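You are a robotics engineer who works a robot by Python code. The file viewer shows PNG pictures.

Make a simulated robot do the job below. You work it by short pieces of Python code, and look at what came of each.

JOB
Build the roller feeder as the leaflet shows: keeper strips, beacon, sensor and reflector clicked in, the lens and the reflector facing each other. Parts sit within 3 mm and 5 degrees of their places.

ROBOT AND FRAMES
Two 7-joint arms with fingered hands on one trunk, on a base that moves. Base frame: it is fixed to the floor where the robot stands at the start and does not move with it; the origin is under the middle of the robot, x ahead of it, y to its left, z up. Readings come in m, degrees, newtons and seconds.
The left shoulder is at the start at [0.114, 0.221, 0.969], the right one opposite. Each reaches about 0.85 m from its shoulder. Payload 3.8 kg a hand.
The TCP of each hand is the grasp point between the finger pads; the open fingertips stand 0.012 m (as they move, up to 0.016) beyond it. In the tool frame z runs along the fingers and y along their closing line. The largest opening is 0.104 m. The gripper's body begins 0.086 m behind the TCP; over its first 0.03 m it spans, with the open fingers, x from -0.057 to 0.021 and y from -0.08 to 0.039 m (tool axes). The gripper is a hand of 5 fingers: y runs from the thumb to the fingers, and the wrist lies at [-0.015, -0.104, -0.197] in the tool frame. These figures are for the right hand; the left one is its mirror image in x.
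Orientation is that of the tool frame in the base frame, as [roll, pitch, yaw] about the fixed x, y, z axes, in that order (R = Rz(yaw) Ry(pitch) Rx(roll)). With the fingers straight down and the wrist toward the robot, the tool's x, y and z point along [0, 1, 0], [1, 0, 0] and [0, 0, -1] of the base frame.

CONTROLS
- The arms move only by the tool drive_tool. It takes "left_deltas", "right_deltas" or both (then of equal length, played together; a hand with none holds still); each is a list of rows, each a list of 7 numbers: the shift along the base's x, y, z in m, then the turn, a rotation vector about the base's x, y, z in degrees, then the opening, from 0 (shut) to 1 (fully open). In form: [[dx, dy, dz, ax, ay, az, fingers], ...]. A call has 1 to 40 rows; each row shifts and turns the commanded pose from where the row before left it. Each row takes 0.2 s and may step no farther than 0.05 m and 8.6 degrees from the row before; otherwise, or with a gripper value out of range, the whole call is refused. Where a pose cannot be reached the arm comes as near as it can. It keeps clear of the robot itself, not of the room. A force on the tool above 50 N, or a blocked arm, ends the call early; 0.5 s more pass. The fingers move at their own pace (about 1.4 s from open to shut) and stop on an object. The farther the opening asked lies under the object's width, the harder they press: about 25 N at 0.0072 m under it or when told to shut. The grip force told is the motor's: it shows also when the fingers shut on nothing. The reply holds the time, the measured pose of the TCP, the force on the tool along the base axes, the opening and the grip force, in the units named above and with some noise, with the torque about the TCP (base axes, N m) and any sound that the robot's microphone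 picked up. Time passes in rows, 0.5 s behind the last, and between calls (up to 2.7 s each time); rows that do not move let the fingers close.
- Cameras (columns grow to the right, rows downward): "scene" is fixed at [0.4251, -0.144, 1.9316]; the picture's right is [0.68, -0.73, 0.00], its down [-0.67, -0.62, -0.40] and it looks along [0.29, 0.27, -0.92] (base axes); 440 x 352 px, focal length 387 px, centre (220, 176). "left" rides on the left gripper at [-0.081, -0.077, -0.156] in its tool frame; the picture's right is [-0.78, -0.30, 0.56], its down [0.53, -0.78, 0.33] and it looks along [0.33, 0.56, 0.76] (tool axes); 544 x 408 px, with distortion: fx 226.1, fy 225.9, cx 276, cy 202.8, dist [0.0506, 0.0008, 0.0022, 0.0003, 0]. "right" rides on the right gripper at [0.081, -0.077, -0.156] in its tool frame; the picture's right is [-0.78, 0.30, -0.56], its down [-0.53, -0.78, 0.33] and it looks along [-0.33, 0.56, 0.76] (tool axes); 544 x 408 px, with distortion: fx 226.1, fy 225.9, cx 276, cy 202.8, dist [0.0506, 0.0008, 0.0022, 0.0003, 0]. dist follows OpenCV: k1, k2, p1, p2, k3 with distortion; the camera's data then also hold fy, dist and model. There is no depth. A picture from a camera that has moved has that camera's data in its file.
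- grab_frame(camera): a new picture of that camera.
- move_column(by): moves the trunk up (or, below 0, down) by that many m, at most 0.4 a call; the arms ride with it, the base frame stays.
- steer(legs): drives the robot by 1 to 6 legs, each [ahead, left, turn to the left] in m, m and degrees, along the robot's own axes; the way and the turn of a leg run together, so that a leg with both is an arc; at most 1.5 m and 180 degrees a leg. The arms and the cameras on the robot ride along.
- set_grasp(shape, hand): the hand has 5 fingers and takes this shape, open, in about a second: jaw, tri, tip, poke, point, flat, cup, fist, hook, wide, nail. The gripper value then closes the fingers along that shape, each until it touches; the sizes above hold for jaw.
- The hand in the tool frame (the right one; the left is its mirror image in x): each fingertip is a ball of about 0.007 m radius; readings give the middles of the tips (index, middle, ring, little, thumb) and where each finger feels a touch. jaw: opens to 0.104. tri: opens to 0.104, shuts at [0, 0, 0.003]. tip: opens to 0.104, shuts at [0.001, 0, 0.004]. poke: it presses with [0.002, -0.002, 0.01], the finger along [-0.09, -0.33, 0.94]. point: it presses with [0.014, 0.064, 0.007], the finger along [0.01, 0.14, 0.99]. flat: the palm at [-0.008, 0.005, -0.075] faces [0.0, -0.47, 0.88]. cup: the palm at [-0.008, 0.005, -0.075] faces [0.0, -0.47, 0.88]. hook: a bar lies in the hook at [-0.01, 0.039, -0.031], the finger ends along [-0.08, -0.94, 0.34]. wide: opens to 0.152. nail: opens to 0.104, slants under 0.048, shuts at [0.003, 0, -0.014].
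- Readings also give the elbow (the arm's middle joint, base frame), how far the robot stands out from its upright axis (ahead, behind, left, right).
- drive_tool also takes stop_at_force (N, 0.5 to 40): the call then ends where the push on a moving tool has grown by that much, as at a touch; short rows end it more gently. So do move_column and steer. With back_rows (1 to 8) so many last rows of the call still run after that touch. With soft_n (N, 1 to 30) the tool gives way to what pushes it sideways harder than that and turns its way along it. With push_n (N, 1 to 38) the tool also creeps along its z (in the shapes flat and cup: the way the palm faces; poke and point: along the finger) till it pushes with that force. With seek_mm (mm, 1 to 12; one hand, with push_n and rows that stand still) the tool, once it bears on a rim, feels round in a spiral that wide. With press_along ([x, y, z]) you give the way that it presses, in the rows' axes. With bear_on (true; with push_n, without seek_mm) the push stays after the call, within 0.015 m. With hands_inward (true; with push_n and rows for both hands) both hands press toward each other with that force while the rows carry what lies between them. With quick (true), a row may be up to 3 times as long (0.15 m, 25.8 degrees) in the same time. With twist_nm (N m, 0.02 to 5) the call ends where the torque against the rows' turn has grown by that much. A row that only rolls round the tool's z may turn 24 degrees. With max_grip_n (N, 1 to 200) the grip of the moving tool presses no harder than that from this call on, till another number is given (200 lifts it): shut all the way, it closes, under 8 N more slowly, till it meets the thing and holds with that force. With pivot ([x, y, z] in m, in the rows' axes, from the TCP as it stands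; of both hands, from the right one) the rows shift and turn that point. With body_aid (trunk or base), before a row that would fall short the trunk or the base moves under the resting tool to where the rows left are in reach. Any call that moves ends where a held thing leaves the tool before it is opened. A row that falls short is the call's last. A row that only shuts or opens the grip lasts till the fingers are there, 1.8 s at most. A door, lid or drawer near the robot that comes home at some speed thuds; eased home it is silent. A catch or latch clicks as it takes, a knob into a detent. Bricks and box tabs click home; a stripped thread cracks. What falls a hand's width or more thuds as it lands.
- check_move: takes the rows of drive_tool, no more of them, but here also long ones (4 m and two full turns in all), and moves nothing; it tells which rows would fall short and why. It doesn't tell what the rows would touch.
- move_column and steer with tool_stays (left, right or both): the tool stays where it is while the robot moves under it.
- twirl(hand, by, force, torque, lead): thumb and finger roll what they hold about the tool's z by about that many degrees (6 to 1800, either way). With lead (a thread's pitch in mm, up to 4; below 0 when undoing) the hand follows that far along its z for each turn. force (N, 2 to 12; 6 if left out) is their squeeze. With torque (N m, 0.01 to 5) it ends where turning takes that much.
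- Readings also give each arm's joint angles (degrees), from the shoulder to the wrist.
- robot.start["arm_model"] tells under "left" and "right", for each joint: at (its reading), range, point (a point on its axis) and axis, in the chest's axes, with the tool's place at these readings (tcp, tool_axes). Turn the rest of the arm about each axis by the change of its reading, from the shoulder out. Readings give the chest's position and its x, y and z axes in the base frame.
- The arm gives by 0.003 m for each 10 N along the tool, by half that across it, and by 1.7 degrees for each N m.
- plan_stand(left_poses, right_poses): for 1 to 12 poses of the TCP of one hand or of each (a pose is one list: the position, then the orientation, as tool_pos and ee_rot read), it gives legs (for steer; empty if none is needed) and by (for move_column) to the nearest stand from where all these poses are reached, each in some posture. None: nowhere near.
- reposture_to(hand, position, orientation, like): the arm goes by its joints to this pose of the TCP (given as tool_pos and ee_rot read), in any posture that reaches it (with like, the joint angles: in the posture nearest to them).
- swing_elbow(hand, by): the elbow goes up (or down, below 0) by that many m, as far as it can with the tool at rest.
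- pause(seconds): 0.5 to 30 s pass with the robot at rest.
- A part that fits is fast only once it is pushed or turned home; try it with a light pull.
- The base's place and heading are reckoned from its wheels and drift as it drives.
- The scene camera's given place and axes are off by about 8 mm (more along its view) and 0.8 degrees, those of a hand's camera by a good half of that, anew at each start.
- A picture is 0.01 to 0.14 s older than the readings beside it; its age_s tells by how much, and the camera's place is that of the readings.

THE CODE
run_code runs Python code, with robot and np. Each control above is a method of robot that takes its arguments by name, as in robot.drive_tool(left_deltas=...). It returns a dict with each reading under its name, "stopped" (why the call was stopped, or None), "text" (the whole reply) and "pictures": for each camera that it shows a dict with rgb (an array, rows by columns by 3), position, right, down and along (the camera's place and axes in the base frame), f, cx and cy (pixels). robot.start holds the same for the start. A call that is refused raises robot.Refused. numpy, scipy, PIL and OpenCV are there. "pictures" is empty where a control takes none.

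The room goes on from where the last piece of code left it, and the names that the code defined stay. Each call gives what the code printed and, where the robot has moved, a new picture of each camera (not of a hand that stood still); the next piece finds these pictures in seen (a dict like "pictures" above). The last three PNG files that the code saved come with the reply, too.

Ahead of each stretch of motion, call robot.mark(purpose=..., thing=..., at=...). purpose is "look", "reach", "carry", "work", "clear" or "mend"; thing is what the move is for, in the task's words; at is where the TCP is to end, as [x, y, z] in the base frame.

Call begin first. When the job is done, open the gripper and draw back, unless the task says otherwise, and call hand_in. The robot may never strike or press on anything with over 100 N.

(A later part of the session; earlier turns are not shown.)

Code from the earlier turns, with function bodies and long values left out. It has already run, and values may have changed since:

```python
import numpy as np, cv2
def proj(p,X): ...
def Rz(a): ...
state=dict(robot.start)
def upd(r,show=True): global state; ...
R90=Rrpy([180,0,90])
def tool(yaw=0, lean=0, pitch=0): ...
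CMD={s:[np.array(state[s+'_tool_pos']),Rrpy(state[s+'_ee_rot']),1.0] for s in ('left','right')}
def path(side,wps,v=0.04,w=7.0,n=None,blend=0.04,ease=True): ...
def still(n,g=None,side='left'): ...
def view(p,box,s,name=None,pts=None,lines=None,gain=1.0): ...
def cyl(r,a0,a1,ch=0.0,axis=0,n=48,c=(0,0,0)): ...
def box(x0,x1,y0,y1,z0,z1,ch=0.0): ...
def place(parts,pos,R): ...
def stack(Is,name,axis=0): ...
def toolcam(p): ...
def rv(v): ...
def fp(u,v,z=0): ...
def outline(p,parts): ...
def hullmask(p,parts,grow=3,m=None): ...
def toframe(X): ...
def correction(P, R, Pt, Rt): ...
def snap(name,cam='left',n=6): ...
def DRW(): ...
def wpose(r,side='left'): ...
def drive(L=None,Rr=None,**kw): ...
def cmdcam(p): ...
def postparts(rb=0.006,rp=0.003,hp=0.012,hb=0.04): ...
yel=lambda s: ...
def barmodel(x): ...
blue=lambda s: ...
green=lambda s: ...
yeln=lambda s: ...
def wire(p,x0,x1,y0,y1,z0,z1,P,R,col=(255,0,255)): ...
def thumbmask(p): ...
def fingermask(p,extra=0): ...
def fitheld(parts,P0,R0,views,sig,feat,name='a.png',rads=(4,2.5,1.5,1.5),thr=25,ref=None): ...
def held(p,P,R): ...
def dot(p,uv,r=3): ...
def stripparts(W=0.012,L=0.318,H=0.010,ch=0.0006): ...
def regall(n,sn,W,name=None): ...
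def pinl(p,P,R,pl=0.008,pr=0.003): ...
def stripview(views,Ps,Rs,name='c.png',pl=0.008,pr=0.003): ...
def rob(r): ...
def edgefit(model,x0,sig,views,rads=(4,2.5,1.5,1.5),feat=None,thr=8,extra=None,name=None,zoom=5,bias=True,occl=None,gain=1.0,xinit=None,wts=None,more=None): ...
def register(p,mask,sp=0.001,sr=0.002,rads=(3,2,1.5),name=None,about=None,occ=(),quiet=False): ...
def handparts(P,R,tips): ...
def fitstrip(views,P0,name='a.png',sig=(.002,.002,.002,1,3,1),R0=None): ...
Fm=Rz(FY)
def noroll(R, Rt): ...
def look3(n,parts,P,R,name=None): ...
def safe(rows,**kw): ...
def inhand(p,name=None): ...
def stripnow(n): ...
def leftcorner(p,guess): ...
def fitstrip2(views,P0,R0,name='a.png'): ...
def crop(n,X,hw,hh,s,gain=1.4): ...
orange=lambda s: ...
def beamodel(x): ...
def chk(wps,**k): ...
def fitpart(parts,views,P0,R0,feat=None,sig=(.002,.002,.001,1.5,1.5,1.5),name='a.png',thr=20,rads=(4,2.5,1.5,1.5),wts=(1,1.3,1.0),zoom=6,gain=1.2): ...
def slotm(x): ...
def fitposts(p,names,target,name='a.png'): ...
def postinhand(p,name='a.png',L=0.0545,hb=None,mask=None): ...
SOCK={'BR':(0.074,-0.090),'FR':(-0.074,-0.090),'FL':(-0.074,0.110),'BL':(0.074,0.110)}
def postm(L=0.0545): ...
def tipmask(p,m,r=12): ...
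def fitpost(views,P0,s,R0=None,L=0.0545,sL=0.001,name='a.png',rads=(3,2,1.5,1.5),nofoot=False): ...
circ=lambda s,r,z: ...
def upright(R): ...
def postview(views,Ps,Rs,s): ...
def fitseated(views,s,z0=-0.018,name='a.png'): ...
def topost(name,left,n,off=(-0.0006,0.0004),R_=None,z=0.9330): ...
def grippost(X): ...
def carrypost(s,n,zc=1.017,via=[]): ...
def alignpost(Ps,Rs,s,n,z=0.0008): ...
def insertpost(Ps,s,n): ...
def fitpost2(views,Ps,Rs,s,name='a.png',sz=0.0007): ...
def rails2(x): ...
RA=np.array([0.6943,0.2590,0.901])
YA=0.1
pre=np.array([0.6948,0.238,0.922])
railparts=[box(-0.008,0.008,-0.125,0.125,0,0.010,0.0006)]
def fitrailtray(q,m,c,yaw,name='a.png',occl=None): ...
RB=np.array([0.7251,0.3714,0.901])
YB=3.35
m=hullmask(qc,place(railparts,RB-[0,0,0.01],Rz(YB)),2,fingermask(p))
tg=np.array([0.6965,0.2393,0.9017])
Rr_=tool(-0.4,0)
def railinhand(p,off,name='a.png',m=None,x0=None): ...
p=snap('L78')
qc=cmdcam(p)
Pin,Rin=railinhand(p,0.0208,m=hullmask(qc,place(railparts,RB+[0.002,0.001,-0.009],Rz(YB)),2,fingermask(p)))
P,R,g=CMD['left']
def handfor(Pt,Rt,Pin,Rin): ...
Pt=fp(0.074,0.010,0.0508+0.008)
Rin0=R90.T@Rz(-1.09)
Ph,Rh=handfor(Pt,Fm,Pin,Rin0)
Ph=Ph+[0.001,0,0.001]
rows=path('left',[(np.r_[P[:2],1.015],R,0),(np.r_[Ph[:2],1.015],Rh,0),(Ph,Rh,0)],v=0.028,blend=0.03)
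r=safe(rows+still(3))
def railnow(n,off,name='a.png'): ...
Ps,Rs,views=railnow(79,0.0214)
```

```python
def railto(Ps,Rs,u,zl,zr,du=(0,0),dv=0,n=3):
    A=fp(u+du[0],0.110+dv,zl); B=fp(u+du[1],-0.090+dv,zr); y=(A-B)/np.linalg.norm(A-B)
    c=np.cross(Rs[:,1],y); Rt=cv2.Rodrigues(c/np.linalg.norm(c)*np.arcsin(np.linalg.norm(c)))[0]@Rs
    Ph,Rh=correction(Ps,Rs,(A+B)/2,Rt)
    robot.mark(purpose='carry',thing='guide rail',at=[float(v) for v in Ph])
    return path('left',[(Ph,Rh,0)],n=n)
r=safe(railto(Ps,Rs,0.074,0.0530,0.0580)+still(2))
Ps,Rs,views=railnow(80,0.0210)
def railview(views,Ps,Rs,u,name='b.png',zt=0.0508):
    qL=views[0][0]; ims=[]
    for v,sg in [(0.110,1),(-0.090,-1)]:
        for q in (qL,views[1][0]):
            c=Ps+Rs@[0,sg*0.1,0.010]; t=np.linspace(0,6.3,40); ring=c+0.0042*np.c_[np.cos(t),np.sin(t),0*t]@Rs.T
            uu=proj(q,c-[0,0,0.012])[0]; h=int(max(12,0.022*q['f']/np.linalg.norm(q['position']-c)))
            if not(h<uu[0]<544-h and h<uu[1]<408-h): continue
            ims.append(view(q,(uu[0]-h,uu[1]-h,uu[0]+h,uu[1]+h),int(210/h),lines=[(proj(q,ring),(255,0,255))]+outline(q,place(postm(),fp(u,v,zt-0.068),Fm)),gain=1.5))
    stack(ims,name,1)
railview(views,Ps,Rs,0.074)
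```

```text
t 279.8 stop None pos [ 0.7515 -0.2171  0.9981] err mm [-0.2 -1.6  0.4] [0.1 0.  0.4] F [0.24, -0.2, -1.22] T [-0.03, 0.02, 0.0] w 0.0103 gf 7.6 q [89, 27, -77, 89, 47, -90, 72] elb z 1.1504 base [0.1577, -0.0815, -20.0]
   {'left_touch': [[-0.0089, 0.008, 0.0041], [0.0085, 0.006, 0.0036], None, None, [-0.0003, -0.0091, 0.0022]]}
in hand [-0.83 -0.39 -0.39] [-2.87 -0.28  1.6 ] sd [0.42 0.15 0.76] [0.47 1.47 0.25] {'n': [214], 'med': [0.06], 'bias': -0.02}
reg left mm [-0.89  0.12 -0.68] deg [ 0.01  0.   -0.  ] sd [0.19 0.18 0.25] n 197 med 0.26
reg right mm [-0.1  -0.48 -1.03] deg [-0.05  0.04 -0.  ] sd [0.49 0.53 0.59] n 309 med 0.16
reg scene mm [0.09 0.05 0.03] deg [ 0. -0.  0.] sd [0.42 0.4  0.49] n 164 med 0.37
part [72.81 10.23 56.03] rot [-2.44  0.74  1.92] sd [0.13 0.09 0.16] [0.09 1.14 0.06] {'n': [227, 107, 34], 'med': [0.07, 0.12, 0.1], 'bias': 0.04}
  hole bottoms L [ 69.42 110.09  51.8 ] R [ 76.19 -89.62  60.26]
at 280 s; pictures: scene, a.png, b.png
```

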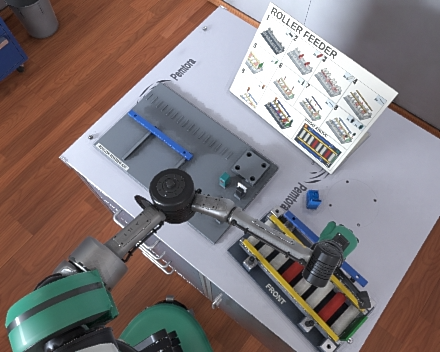

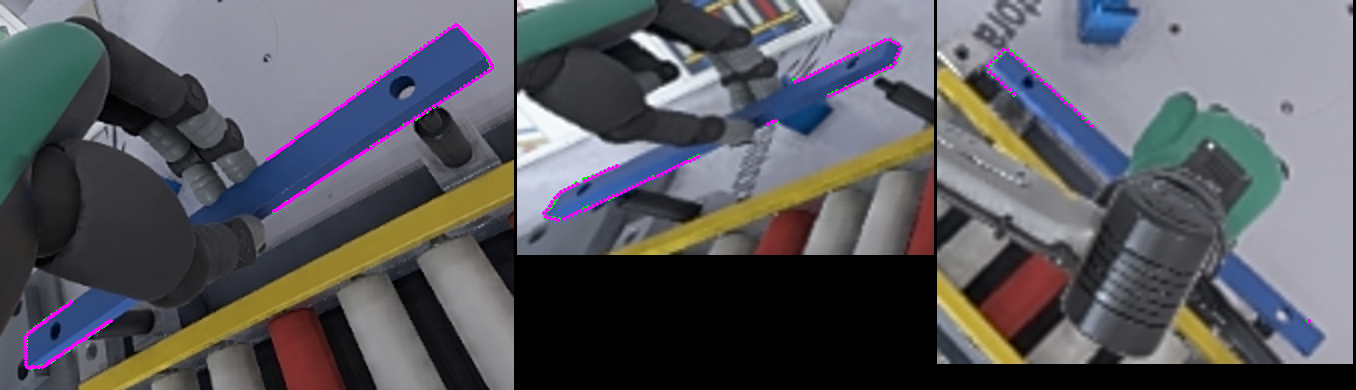

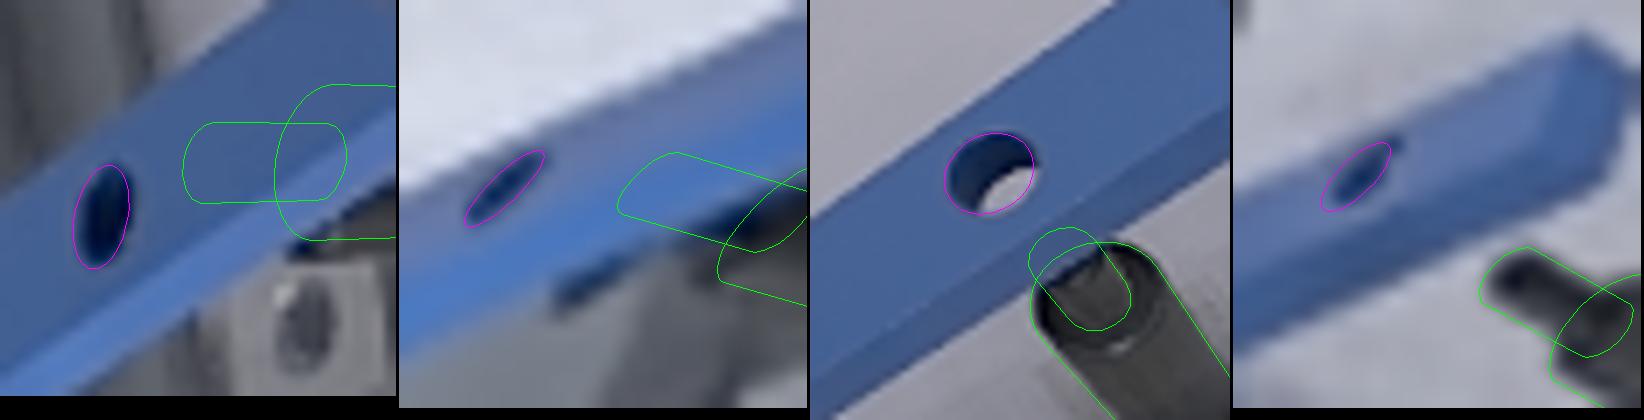

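```python
def fitpostunder(views,s,Ps,Rs,name=None):
    W=place(railparts,Ps,Rs); blk=[box(-0.013,0.013,-0.013,0.013,-0.047,-0.002)@Fm.T+fp(*s,0)]
    strips=place(stripparts(0.012,0.319,0.0105),fp(0.05,0,0),Fm) if s[0]>0 else []
    vv=[(q,hullmask(q,W+strips+[cyl(0.0078,-0.02,-0.0015,axis=2,n=24)+fp(*s,0)],1,m)) for q,m in views[:2]]
    f=lambda x:place(postm(),fp(s[0]+x[0],s[1]+x[1],-0.0172),Fm@rv([x[2],x[3],0]))
    x,sd,info=edgefit(f,[0,0,0,0],[.0003,.0003,2,2],vv,rads=(2.5,2,1.5,1.5),thr=10,name=name,zoom=10,gain=1.5)
    top=toframe(fp(s[0]+x[0],s[1]+x[1],-0.0172)+Fm@rv([x[2],x[3],0])@[0,0,0.068])
    print('post',(x[:2]*1000).round(2),x[2:].round(2),'sd',sd[2:].round(2),info,'top',(top*1000).round(1)); return top
tL=fitpostunder(views,SOCK['BL'],Ps,Rs,'a.png'); tR=fitpostunder(views,SOCK['BR'],Ps,Rs,'b.png')
Pin,Rin=railinhand(snap('Lt',n=3),0.021,name='c.png')
```

```text
post [-0.01  0.03] [-1.43 -1.77] sd [1.62 0.72] {'n': [14, 20], 'med': [0.24, 0.1], 'bias': -0.04} top [ 71.9 111.7  50.7]
post [ 0.03 -0.06] [0.29 0.25] sd [0.35 0.47] {'n': [20, 23], 'med': [0.07, 0.1], 'bias': -0.07} top [ 74.3 -90.4  50.8]
in hand [-0.87 -0.37 -0.44] [-3.04 -0.26  1.73] sd [0.42 0.15 0.75] [0.42 1.46 0.23] {'n': [212], 'med': [0.05], 'bias': -0.03}
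at 280 s; pictures: a.png, b.png, c.png
```

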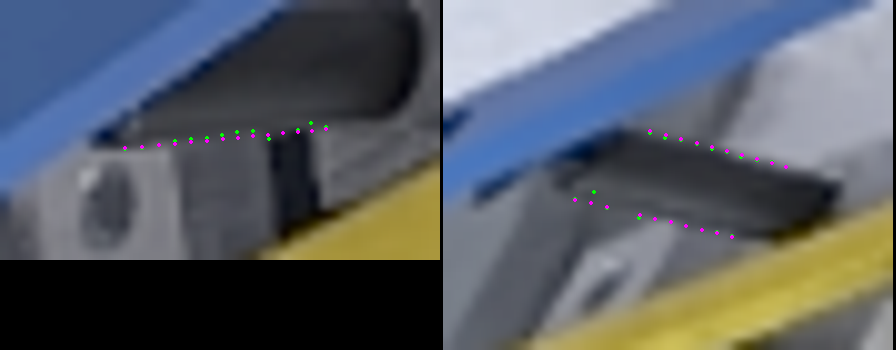

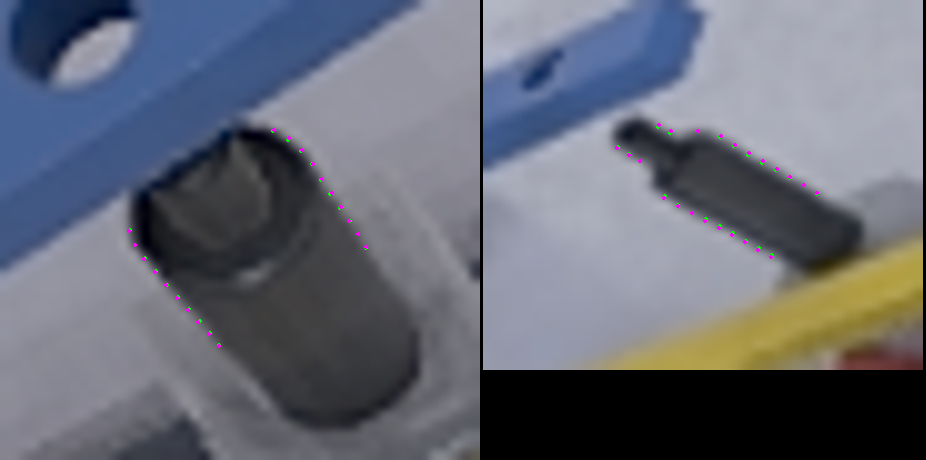

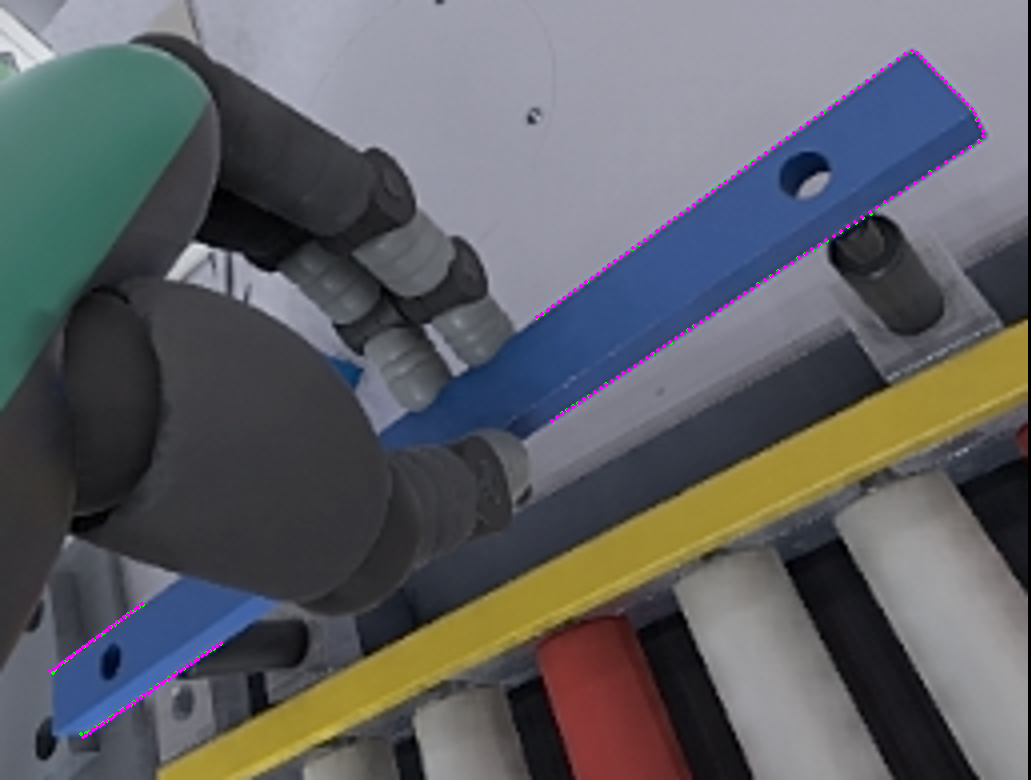

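```python
rows=railto(Ps,Rs,0.074,0.0575,0.0600,n=4)
r=safe([[0,0,0.002,0,0,0,0]]+rows[:-1]+[list(np.array(rows[-1])+[0,0,-0.002,0,0,0,0])]+still(3))
Ps,Rs,views=railnow(81,0.0210)
railview(views,Ps,Rs,0.074)
tL=fitpostunder(views,SOCK['BL'],Ps,Rs,'c.png')
```

```text
t 281.7 stop None pos [ 0.7515 -0.2161  1.0001] err mm [-0.7  0.1  0.2] [-0.1  0.1  0.5] F [-0.23, 0.07, -0.82] T [-0.02, 0.01, -0.02] w 0.0102 gf 7.5 q [90, 27, -79, 88, 48, -90, 70] elb z 1.1502 base [0.1577, -0.0815, -20.0]
   {'left_touch': [[-0.0089, 0.0069, 0.0033], [0.0086, 0.0073, 0.0041], None, None, [0.0001, -0.0094, 0.0034]]}
in hand [-1.08 -0.77 -0.43] [-5.55 -0.48  2.08] sd [0.43 0.15 0.75] [0.43 1.47 0.24] {'n': [207], 'med': [0.07], 'bias': -0.03}
reg left mm [-0.6 -0.2 -0.4] deg [ 0.01  0.   -0.01] sd [0.17 0.18 0.25] n 209 med 0.26
reg right mm [-0.08 -0.48 -0.97] deg [-0.05  0.03 -0.  ] sd [0.49 0.52 0.59] n 313 med 0.18
reg scene mm [0.08 0.04 0.02] deg [ 0. -0.  0.] sd [0.42 0.4  0.49] n 158 med 0.36
part [74.24  9.92 56.8 ] rot [-3.6   0.07  0.41] sd [0.13 0.08 0.16] [0.09 1.15 0.06] {'n': [219, 101, 37], 'med': [0.08, 0.13, 0.14], 'bias': 0.02}
  hole bottoms L [ 73.52 109.72  50.53] R [ 74.95 -89.88  63.08]
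post [0.06 0.  ] [-0.54  0.87] sd [1.65 0.78] {'n': [13, 22], 'med': [0.23, 0.12], 'bias': -0.04} top [ 75.1 110.6  50.8]
at 282 s; pictures: scene, a.png, b.png, c.png
```

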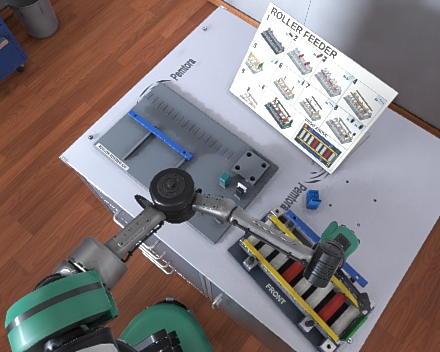

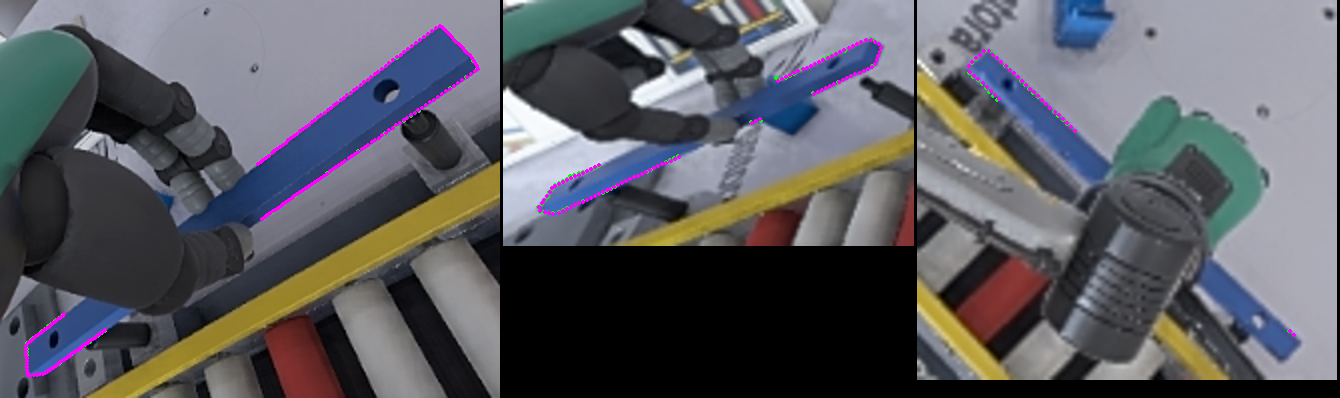

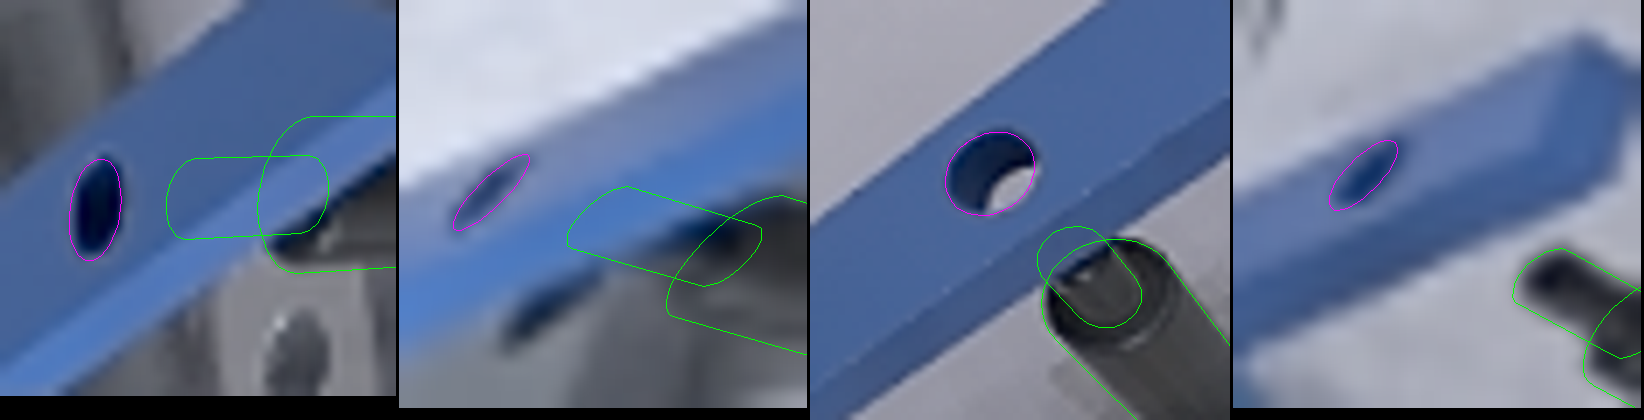

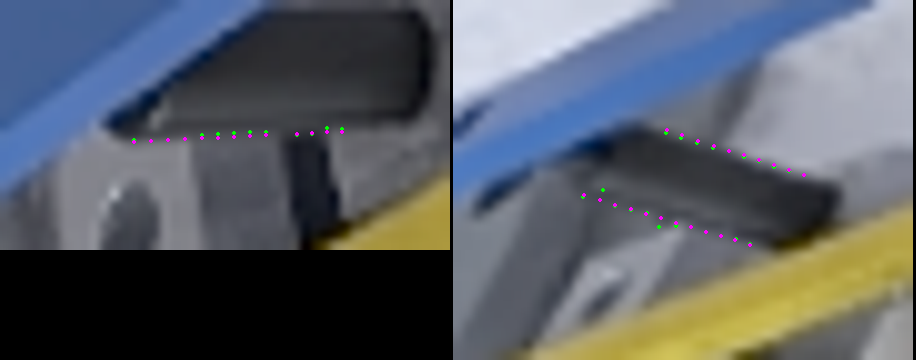

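```python
P,R,g=CMD['left']; d=Fm@np.array([0.0008,0.0004,0])
robot.mark(purpose='carry',thing='guide rail',at=[float(v) for v in P+d+[0,0,-0.004]])
r=safe([[*d.tolist(),0,0,0,0]]+[[0,0,-0.0013,0,0,0,0]]*3+still(2))
Ps,Rs,views=railnow(82,0.0205)
railview(views,Ps,Rs,0.074)
tL=fitpostunder(views,SOCK['BL'],Ps,Rs,'c.png')
```

```text
t 283.2 stop None pos [ 0.7521 -0.2162  0.9951] err mm [-0.9 -0.3 -0.9] [-0.1  0.2  0. ] F [-0.37, 0.26, -1.16] T [-0.04, -0.02, -0.03] w 0.0114 gf 7.9 q [90, 27, -79, 88, 48, -89, 70] elb z 1.1523 base [0.1577, -0.0815, -20.0]
   {'left_touch': [[-0.0094, 0.007, 0.0043], [0.0093, 0.0066, 0.0028], None, None, [-0.0002, -0.009, 0.0028]]}
in hand [-0.69  0.32 -0.46] [-3.69 -0.18 -0.43] sd [0.4  0.14 0.75] [0.43 1.47 0.22] {'n': [206], 'med': [0.05], 'bias': -0.0}
reg left mm [-0.    0.6  -0.42] deg [ 0.01 -0.    0.01] sd [0.18 0.18 0.24] n 203 med 0.25
reg right mm [-0.11 -0.44 -0.99] deg [-0.05  0.03 -0.  ] sd [0.49 0.52 0.59] n 312 med 0.15
reg scene mm [0.09 0.06 0.03] deg [ 0. -0.  0.] sd [0.42 0.4  0.49] n 172 med 0.36
part [76.01 10.86 53.59] rot [-1.42  0.56 -2.37] sd [0.13 0.08 0.17] [0.09 1.17 0.06] {'n': [215, 89, 41], 'med': [0.06, 0.13, 0.21], 'bias': 0.05}
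  hole bottoms L [ 80.13 110.74  51.09] R [ 71.9  -89.03  56.08]
post [0.05 0.03] [-1.36  0.68] sd [1.6  0.69] {'n': [22, 24], 'med': [0.09, 0.16], 'bias': -0.05} top [ 74.9 111.6  50.8]
at 283 s; pictures: scene, left, a.png, b.png, c.png
```

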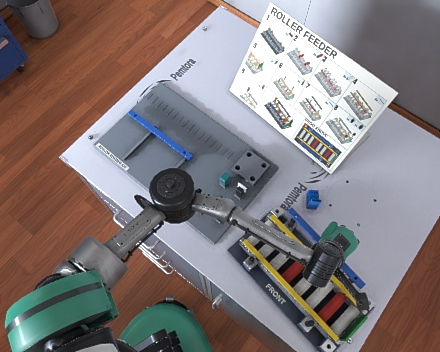

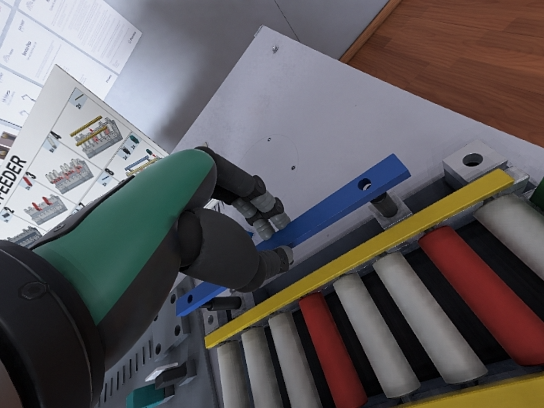

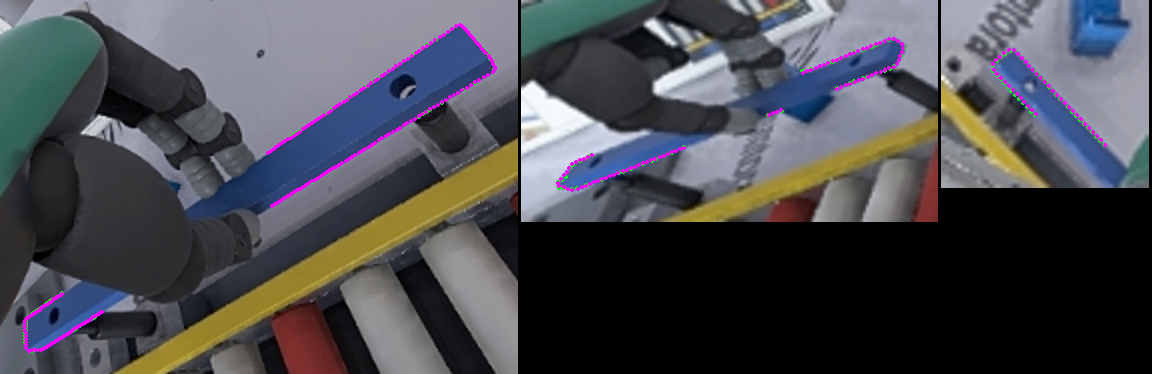

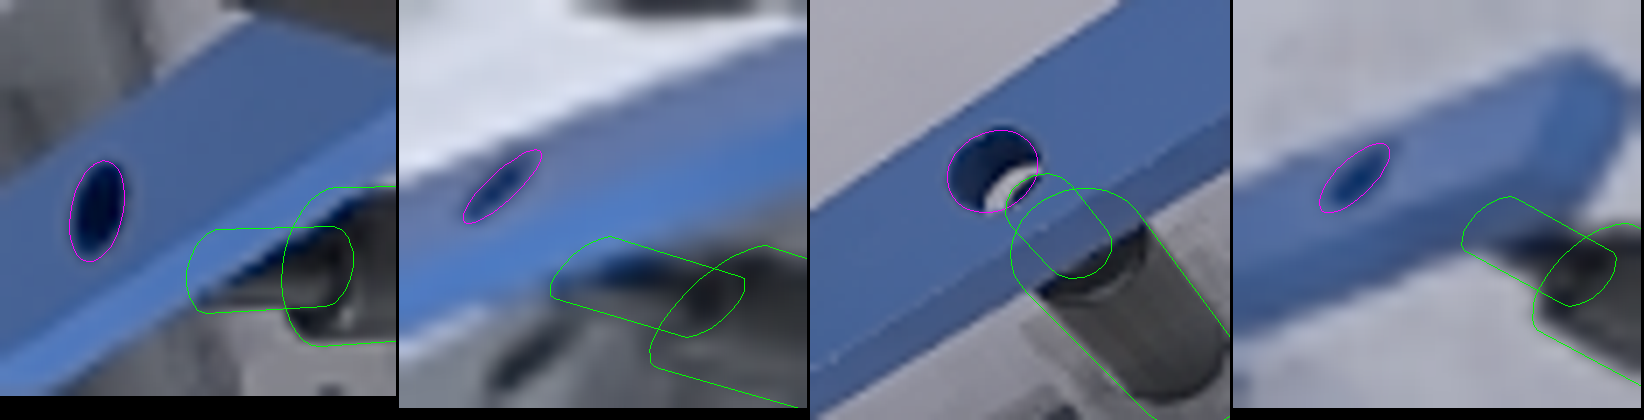

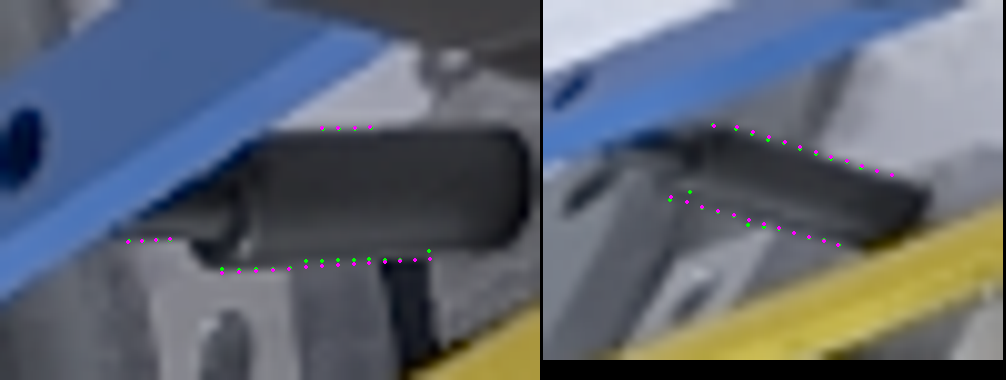

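```python
robot.mark(purpose='carry',thing='guide rail',at=[float(v) for v in CMD['left'][0]])
GR=0.0625
r=drive(still(3,GR),max_grip_n=200)
print(r['left_fingertips'])
Ps,Rs,views=railnow(83,0.0205)
for i in range(2):
    r=upd(robot.pause(seconds=0.5),False); print(r['left_width'],r['left_grasp_force']); railinhand(snap('Lt',n=3),0.0205,name=None)
```

```text
t 283.9 stop None pos [ 0.7521 -0.2164  0.9954] err mm [-0.9 -0.5 -0.6] [-0.1  0.1  0. ] F [0.0, -0.21, -0.72] T [0.0, -0.04, 0.01] w 0.0106 gf 14.9 q [90, 27, -79, 88, 48, -89, 70] elb z 1.1523 base [0.1577, -0.0815, -20.0]
   {'left_touch': [[-0.0093, 0.0065, 0.0037], [0.0088, 0.0072, 0.0035], None, None, [-0.0004, -0.0085, 0.0036]]}
[[-0.0087, 0.0108, 0.0045], [0.0092, 0.0107, 0.0042], [0.0253, -0.0037, -0.0651], [0.0374, -0.0058, -0.0704], [0.0001, -0.0145, 0.0035]]
in hand [-0.93  0.28 -0.28] [-3.69 -0.23 -0.5 ] sd [0.4  0.14 0.76] [0.44 1.47 0.23] {'n': [204], 'med': [0.05], 'bias': -0.0}
reg left mm [-0.02  0.58 -0.55] deg [ 0.   -0.    0.02] sd [0.18 0.18 0.24] n 209 med 0.23
reg right mm [-0.14 -0.43 -1.  ] deg [-0.05  0.04 -0.  ] sd [0.49 0.53 0.59] n 310 med 0.18
reg scene mm [0.1  0.07 0.03] deg [ 0. -0.  0.] sd [0.42 0.4  0.49] n 167 med 0.36
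part [75.86 10.68 54.  ] rot [-1.58  0.49 -2.55] sd [0.13 0.08 0.17] [0.09 1.17 0.06] {'n': [216, 90, 42], 'med': [0.06, 0.13, 0.18], 'bias': 0.05}
  hole bottoms L [ 80.29 110.54  51.22] R [ 71.43 -89.19  56.77]
0.01 13.8
in hand [-0.97  0.07 -0.38] [-3.66 -0.21 -0.97] sd [0.4  0.14 0.76] [0.43 1.47 0.22] {'n': [203], 'med': [0.05], 'bias': -0.02}
0.0101 13.0
in hand [-0.98  0.22 -0.45] [-3.64 -0.3  -0.76] sd [0.4  0.14 0.76] [0.43 1.47 0.23] {'n': [205], 'med': [0.06], 'bias': -0.02}
at 285 s; pictures: scene, a.png
```

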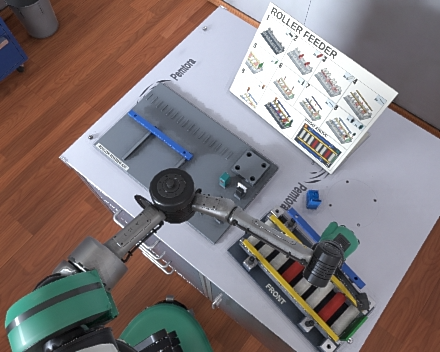

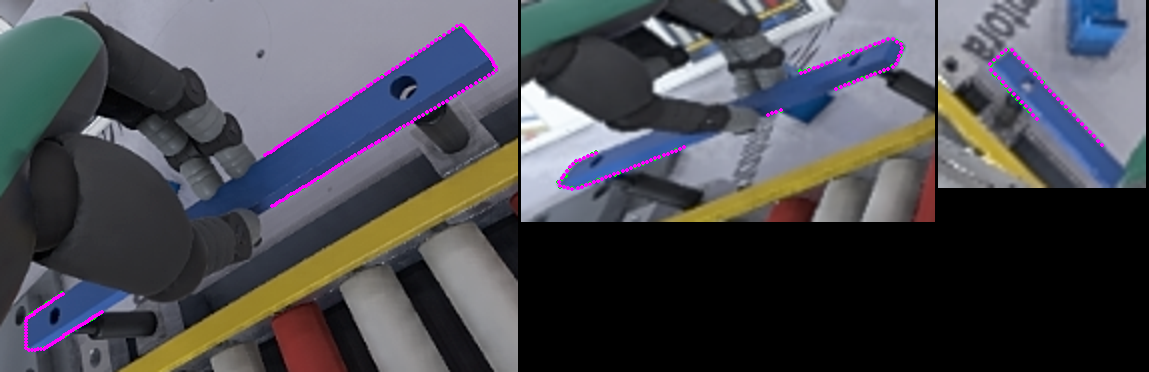

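```python
def railto(Ps,Rs,u,zl,zr,du=(0,0),dv=0,n=3,lift=0):
    A=fp(u+du[0],0.110+dv,zl); B=fp(u+du[1],-0.090+dv,zr); y=(A-B)/np.linalg.norm(A-B)
    c=np.cross(Rs[:,1],y); Rt=cv2.Rodrigues(c/np.linalg.norm(c)*np.arcsin(np.linalg.norm(c)))[0]@Rs
    Ph,Rh=correction(Ps,Rs,(A+B)/2,Rt)
    robot.mark(purpose='carry',thing='guide rail',at=[float(v) for v in Ph])
    rows=np.array(path('left',[(Ph,Rh,CMD['left'][2])],n=n)); rows[0,2]+=lift; rows[-1,2]-=lift
    return rows.tolist()
Ps,Rs,views=railnow(84,0.0205)
r=safe(railto(Ps,Rs,0.074,0.0545,0.0540,n=5,lift=0.0015)+still(2))
Ps,Rs,views=railnow(85,0.0205)
railview(views,Ps,Rs,0.074)
tL=fitpostunder(views,SOCK['BL'],Ps,Rs,'c.png')
```

```text
in hand [-0.98  0.21 -0.48] [-3.64 -0.29 -0.75] sd [0.4  0.15 0.76] [0.44 1.47 0.23] {'n': [204], 'med': [0.05], 'bias': -0.03}
reg left mm [ 0.04  0.53 -0.45] deg [ 0.   -0.    0.02] sd [0.18 0.18 0.24] n 207 med 0.21
reg right mm [-0.12 -0.45 -0.97] deg [-0.05  0.03 -0.  ] sd [0.49 0.52 0.59] n 316 med 0.17
reg scene mm [0.1  0.07 0.03] deg [ 0. -0.  0.] sd [0.42 0.4  0.49] n 167 med 0.36
part [75.83 10.61 53.91] rot [-1.48 -0.06 -2.76] sd [0.13 0.08 0.17] [0.09 1.15 0.06] {'n': [216, 90, 42], 'med': [0.06, 0.12, 0.18], 'bias': 0.05}
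  hole bottoms L [ 80.64 110.46  51.32] R [ 71.01 -89.24  56.49]
t 286.5 stop None pos [ 0.7516 -0.2179  0.9948] err mm [-0.5 -1.3 -0.9] [-0.3 -0.1  0.1] F [-0.04, -0.13, -0.55] T [0.0, 0.0, 0.01] w 0.0106 gf 14.1 q [90, 25, -79, 87, 47, -92, 72] elb z 1.1554 base [0.1576, -0.0815, -20.0]
   {'left_touch': [[-0.0089, 0.0067, 0.0032], [0.0086, 0.0066, 0.0027], None, None, [0.0009, -0.0092, 0.0028]]}
in hand [-0.98  0.08 -0.32] [-5.8  -0.31 -1.38] sd [0.4  0.15 0.76] [0.47 1.48 0.25] {'n': [193], 'med': [0.08], 'bias': -0.02}
reg left mm [-2.16 -0.19  0.03] deg [ 0.02  0.01 -0.01] sd [0.18 0.18 0.25] n 201 med 0.27
reg right mm [-0.15 -0.45 -1.  ] deg [-0.05  0.04 -0.  ] sd [0.49 0.53 0.59] n 308 med 0.18
reg scene mm [0.09 0.04 0.02] deg [ 0. -0.  0.] sd [0.42 0.4  0.49] n 159 med 0.4
part [74.3   9.76 53.64] rot [-2.42 -0.02 -0.64] sd [0.14 0.08 0.17] [0.09 1.16 0.06] {'n': [204, 97, 43], 'med': [0.06, 0.1, 0.17], 'bias': 0.03}
  hole bottoms L [ 75.43 109.66  49.41] R [ 73.18 -90.15  57.86]
post [0.05 0.  ] [-0.39  0.71] sd [1.6  0.73] {'n': [14, 21], 'med': [0.34, 0.09], 'bias': -0.03} top [ 74.9 110.5  50.8]
at 287 s; pictures: scene, a.png, b.png, c.png
```

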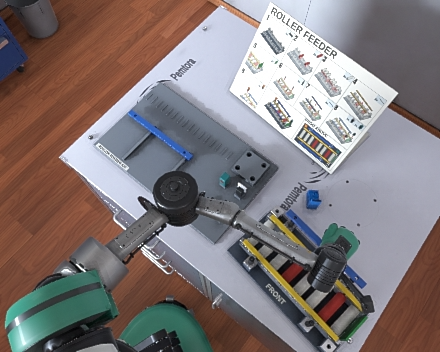

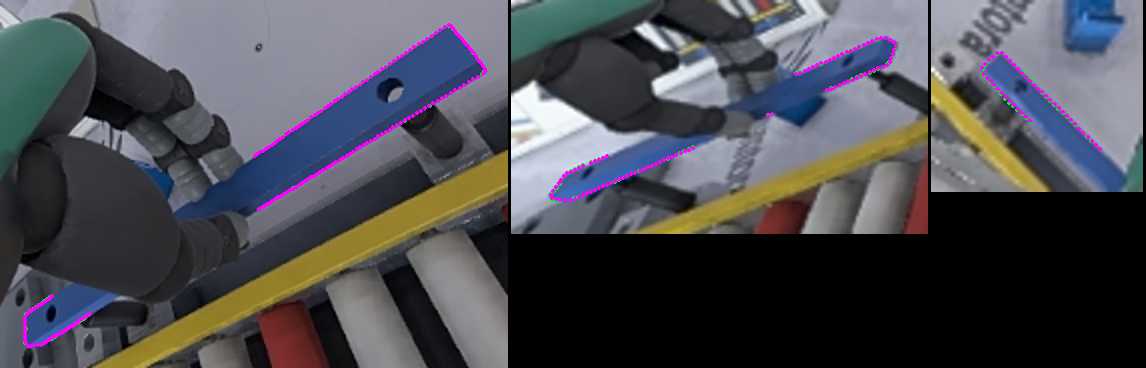

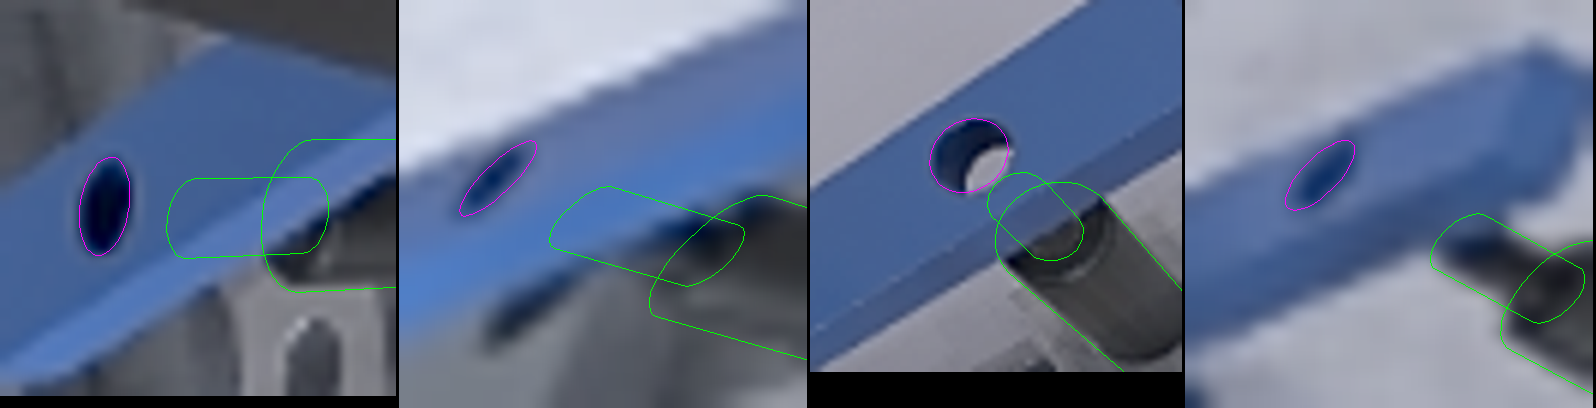

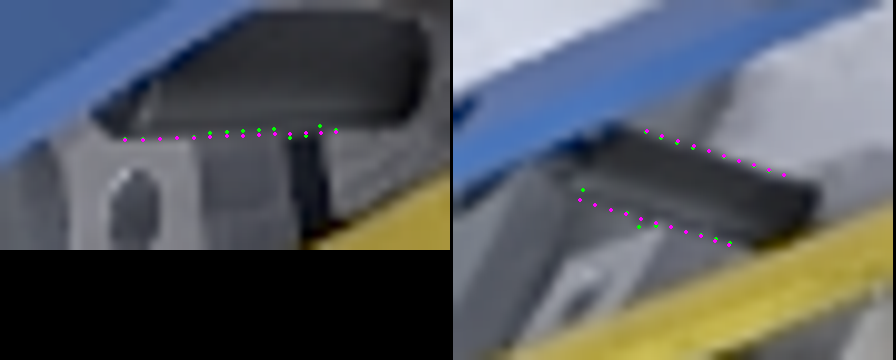

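```python
P,R,g=CMD['left']; d=Fm@np.array([0.0004,0,-0.001])
robot.mark(purpose='carry',thing='guide rail',at=[float(v) for v in P+d+[0,0,-0.003]])
r=safe([[*d.tolist(),0,0,0,GR]]+[[0,0,-0.001,0,0,0,GR]]*3+still(2))
Ps,Rs,views=railnow(86,0.0205)
railview(views,Ps,Rs,0.074)
tR=fitpostunder(views,SOCK['BR'],Ps,Rs,'c.png')
```

```text
t 287.9 stop None pos [ 0.7522 -0.2175  0.992 ] err mm [-0.3 -0.8  0.3] [-0.3 -0.   0.1] F [-0.16, 0.3, -1.07] T [-0.02, 0.01, 0.0] w 0.0095 gf 11.5 q [90, 25, -80, 87, 47, -92, 72] elb z 1.1516 base [0.1577, -0.0815, -20.0]
   {'left_touch': [[-0.0084, 0.0069, 0.0041], [0.0078, 0.0065, 0.004], None, None, [-0.0006, -0.0092, 0.0029]]}
in hand [-0.91 -0.52 -0.33] [-6.73 -0.47  0.85] sd [0.42 0.15 0.75] [0.47 1.48 0.26] {'n': [198], 'med': [0.1], 'bias': -0.04}
reg left mm [-0.9  -0.21  0.19] deg [ 0.02  0.   -0.02] sd [0.18 0.17 0.25] n 188 med 0.28
reg right mm [-0.12 -0.48 -0.97] deg [-0.05  0.03 -0.  ] sd [0.49 0.52 0.59] n 307 med 0.17
reg scene mm [0.08 0.03 0.02] deg [ 0. -0.  0.] sd [0.42 0.4  0.49] n 159 med 0.38
part [74.21  9.14 49.45] rot [-3.47  0.12  1.53] sd [0.14 0.08 0.17] [0.09 1.18 0.06] {'n': [211, 104, 39], 'med': [0.07, 0.15, 0.13], 'bias': 0.04}
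  hole bottoms L [ 71.54 108.92  43.41] R [ 76.88 -90.64  55.49]
post [ 0.04 -0.06] [0.2  0.31] sd [0.36 0.54] {'n': [20, 21], 'med': [0.08, 0.06], 'bias': -0.08} top [ 74.4 -90.3  50.8]
at 288 s; pictures: scene, left, a.png, b.png, c.png
```

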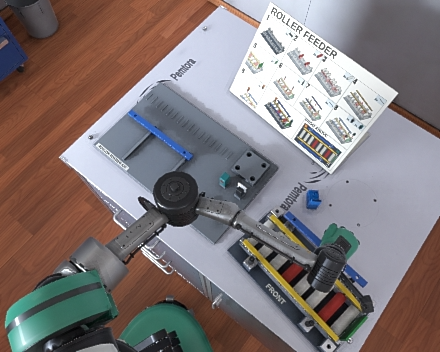

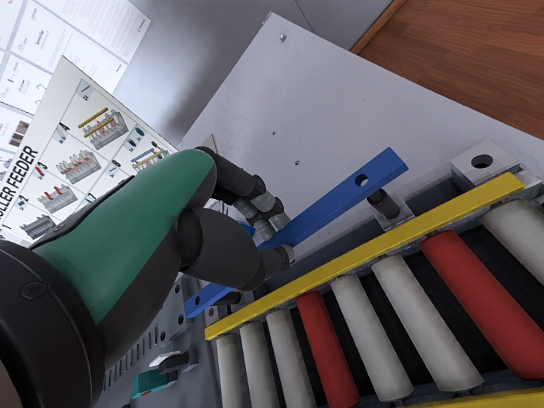

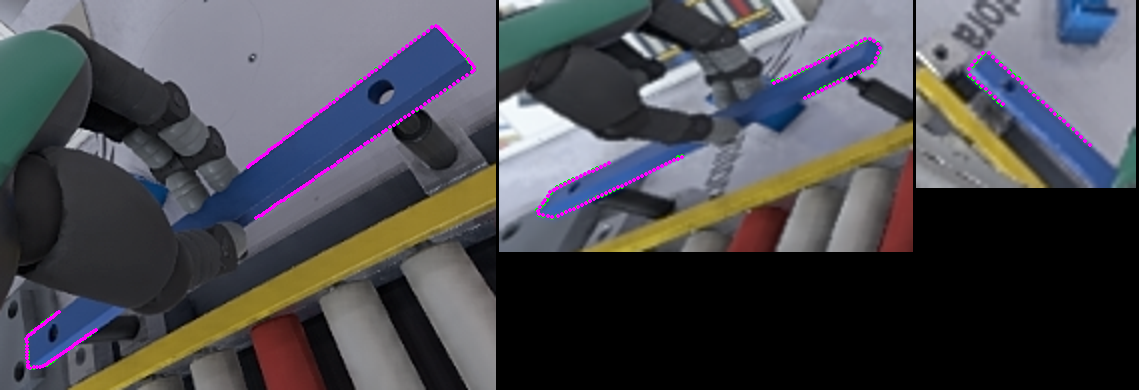

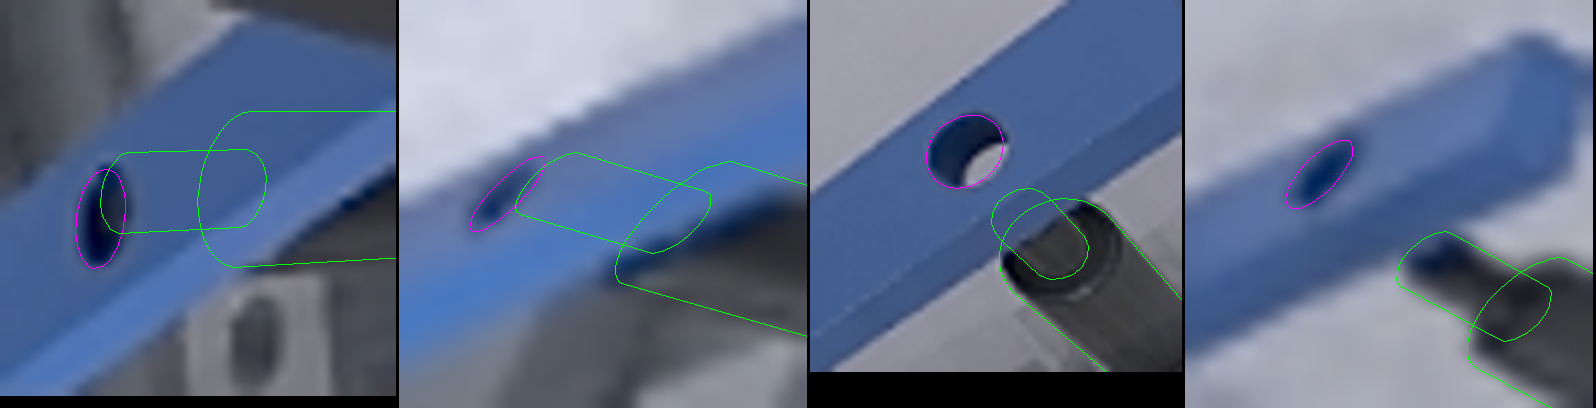

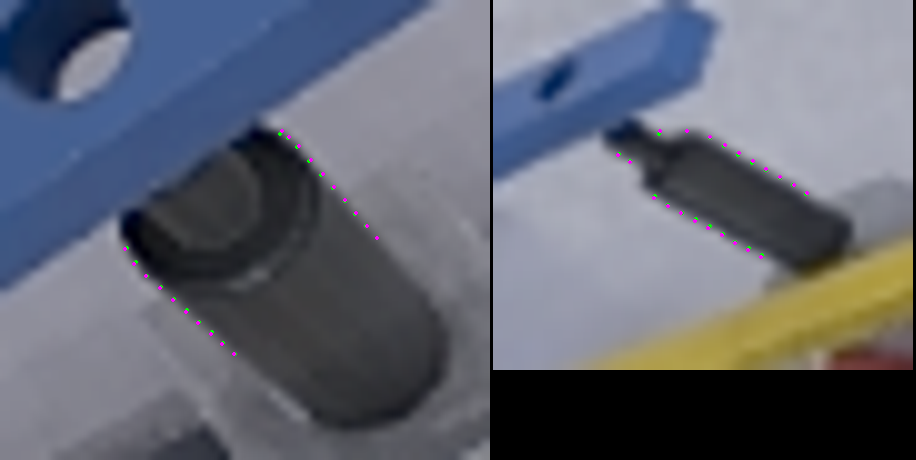

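```python
P,R,g=CMD['left']; d=Fm@np.array([-0.0008,0.0002,-0.001])
robot.mark(purpose='carry',thing='guide rail',at=[float(v) for v in P+2*d+[0,0,-0.005]])
r=safe([[*d.tolist(),0,0,0,GR]]*2+[[0,0,-0.00125,0,0,0,GR]]*4+still(2))
Ps,Rs,views=railnow(87,0.0205)
railview(views,Ps,Rs,0.074)
tR=fitpostunder(views,SOCK['BR'],Ps,Rs,'c.png')
```

```text
t 289.7 stop None pos [ 0.7518 -0.2166  0.9853] err mm [ 0.9 -0.5  0.6] [-0.3 -0.1  0.1] F [0.16, 0.24, -1.14] T [-0.02, -0.01, 0.01] w 0.0097 gf 11.8 q [89, 25, -80, 87, 46, -91, 72] elb z 1.1461 base [0.1577, -0.0815, -20.0]
   {'left_touch': [[-0.0089, 0.0066, 0.0046], [0.0075, 0.0072, 0.0046], None, None, [-0.0004, -0.009, 0.0029]]}
in hand [-0.83 -0.29 -0.24] [-5.73 -0.37  0.33] sd [0.41 0.15 0.75] [0.46 1.48 0.25] {'n': [200], 'med': [0.08], 'bias': -0.03}
reg left mm [ 0.32 -0.1  -0.32] deg [ 0.   -0.    0.01] sd [0.18 0.17 0.25] n 198 med 0.28
reg right mm [-0.08 -0.45 -0.96] deg [-0.05  0.03 -0.  ] sd [0.49 0.53 0.59] n 307 med 0.17
reg scene mm [0.09 0.03 0.02] deg [ 0. -0.  0.] sd [0.42 0.4  0.49] n 159 med 0.4
part [73.55 10.2  43.02] rot [-2.3   0.04  1.06] sd [0.14 0.08 0.17] [0.09 1.17 0.06] {'n': [213, 105, 42], 'med': [0.07, 0.14, 0.13], 'bias': 0.05}
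  hole bottoms L [ 71.69 110.1   39.01] R [ 75.4  -89.7   47.03]
post [ 0.05 -0.02] [0.27 1.05] sd [0.46 0.67] {'n': [13, 17], 'med': [0.1, 0.09], 'bias': -0.06} top [ 75.3 -90.3  50.8]
at 290 s; pictures: scene, left, a.png, b.png, c.png
```

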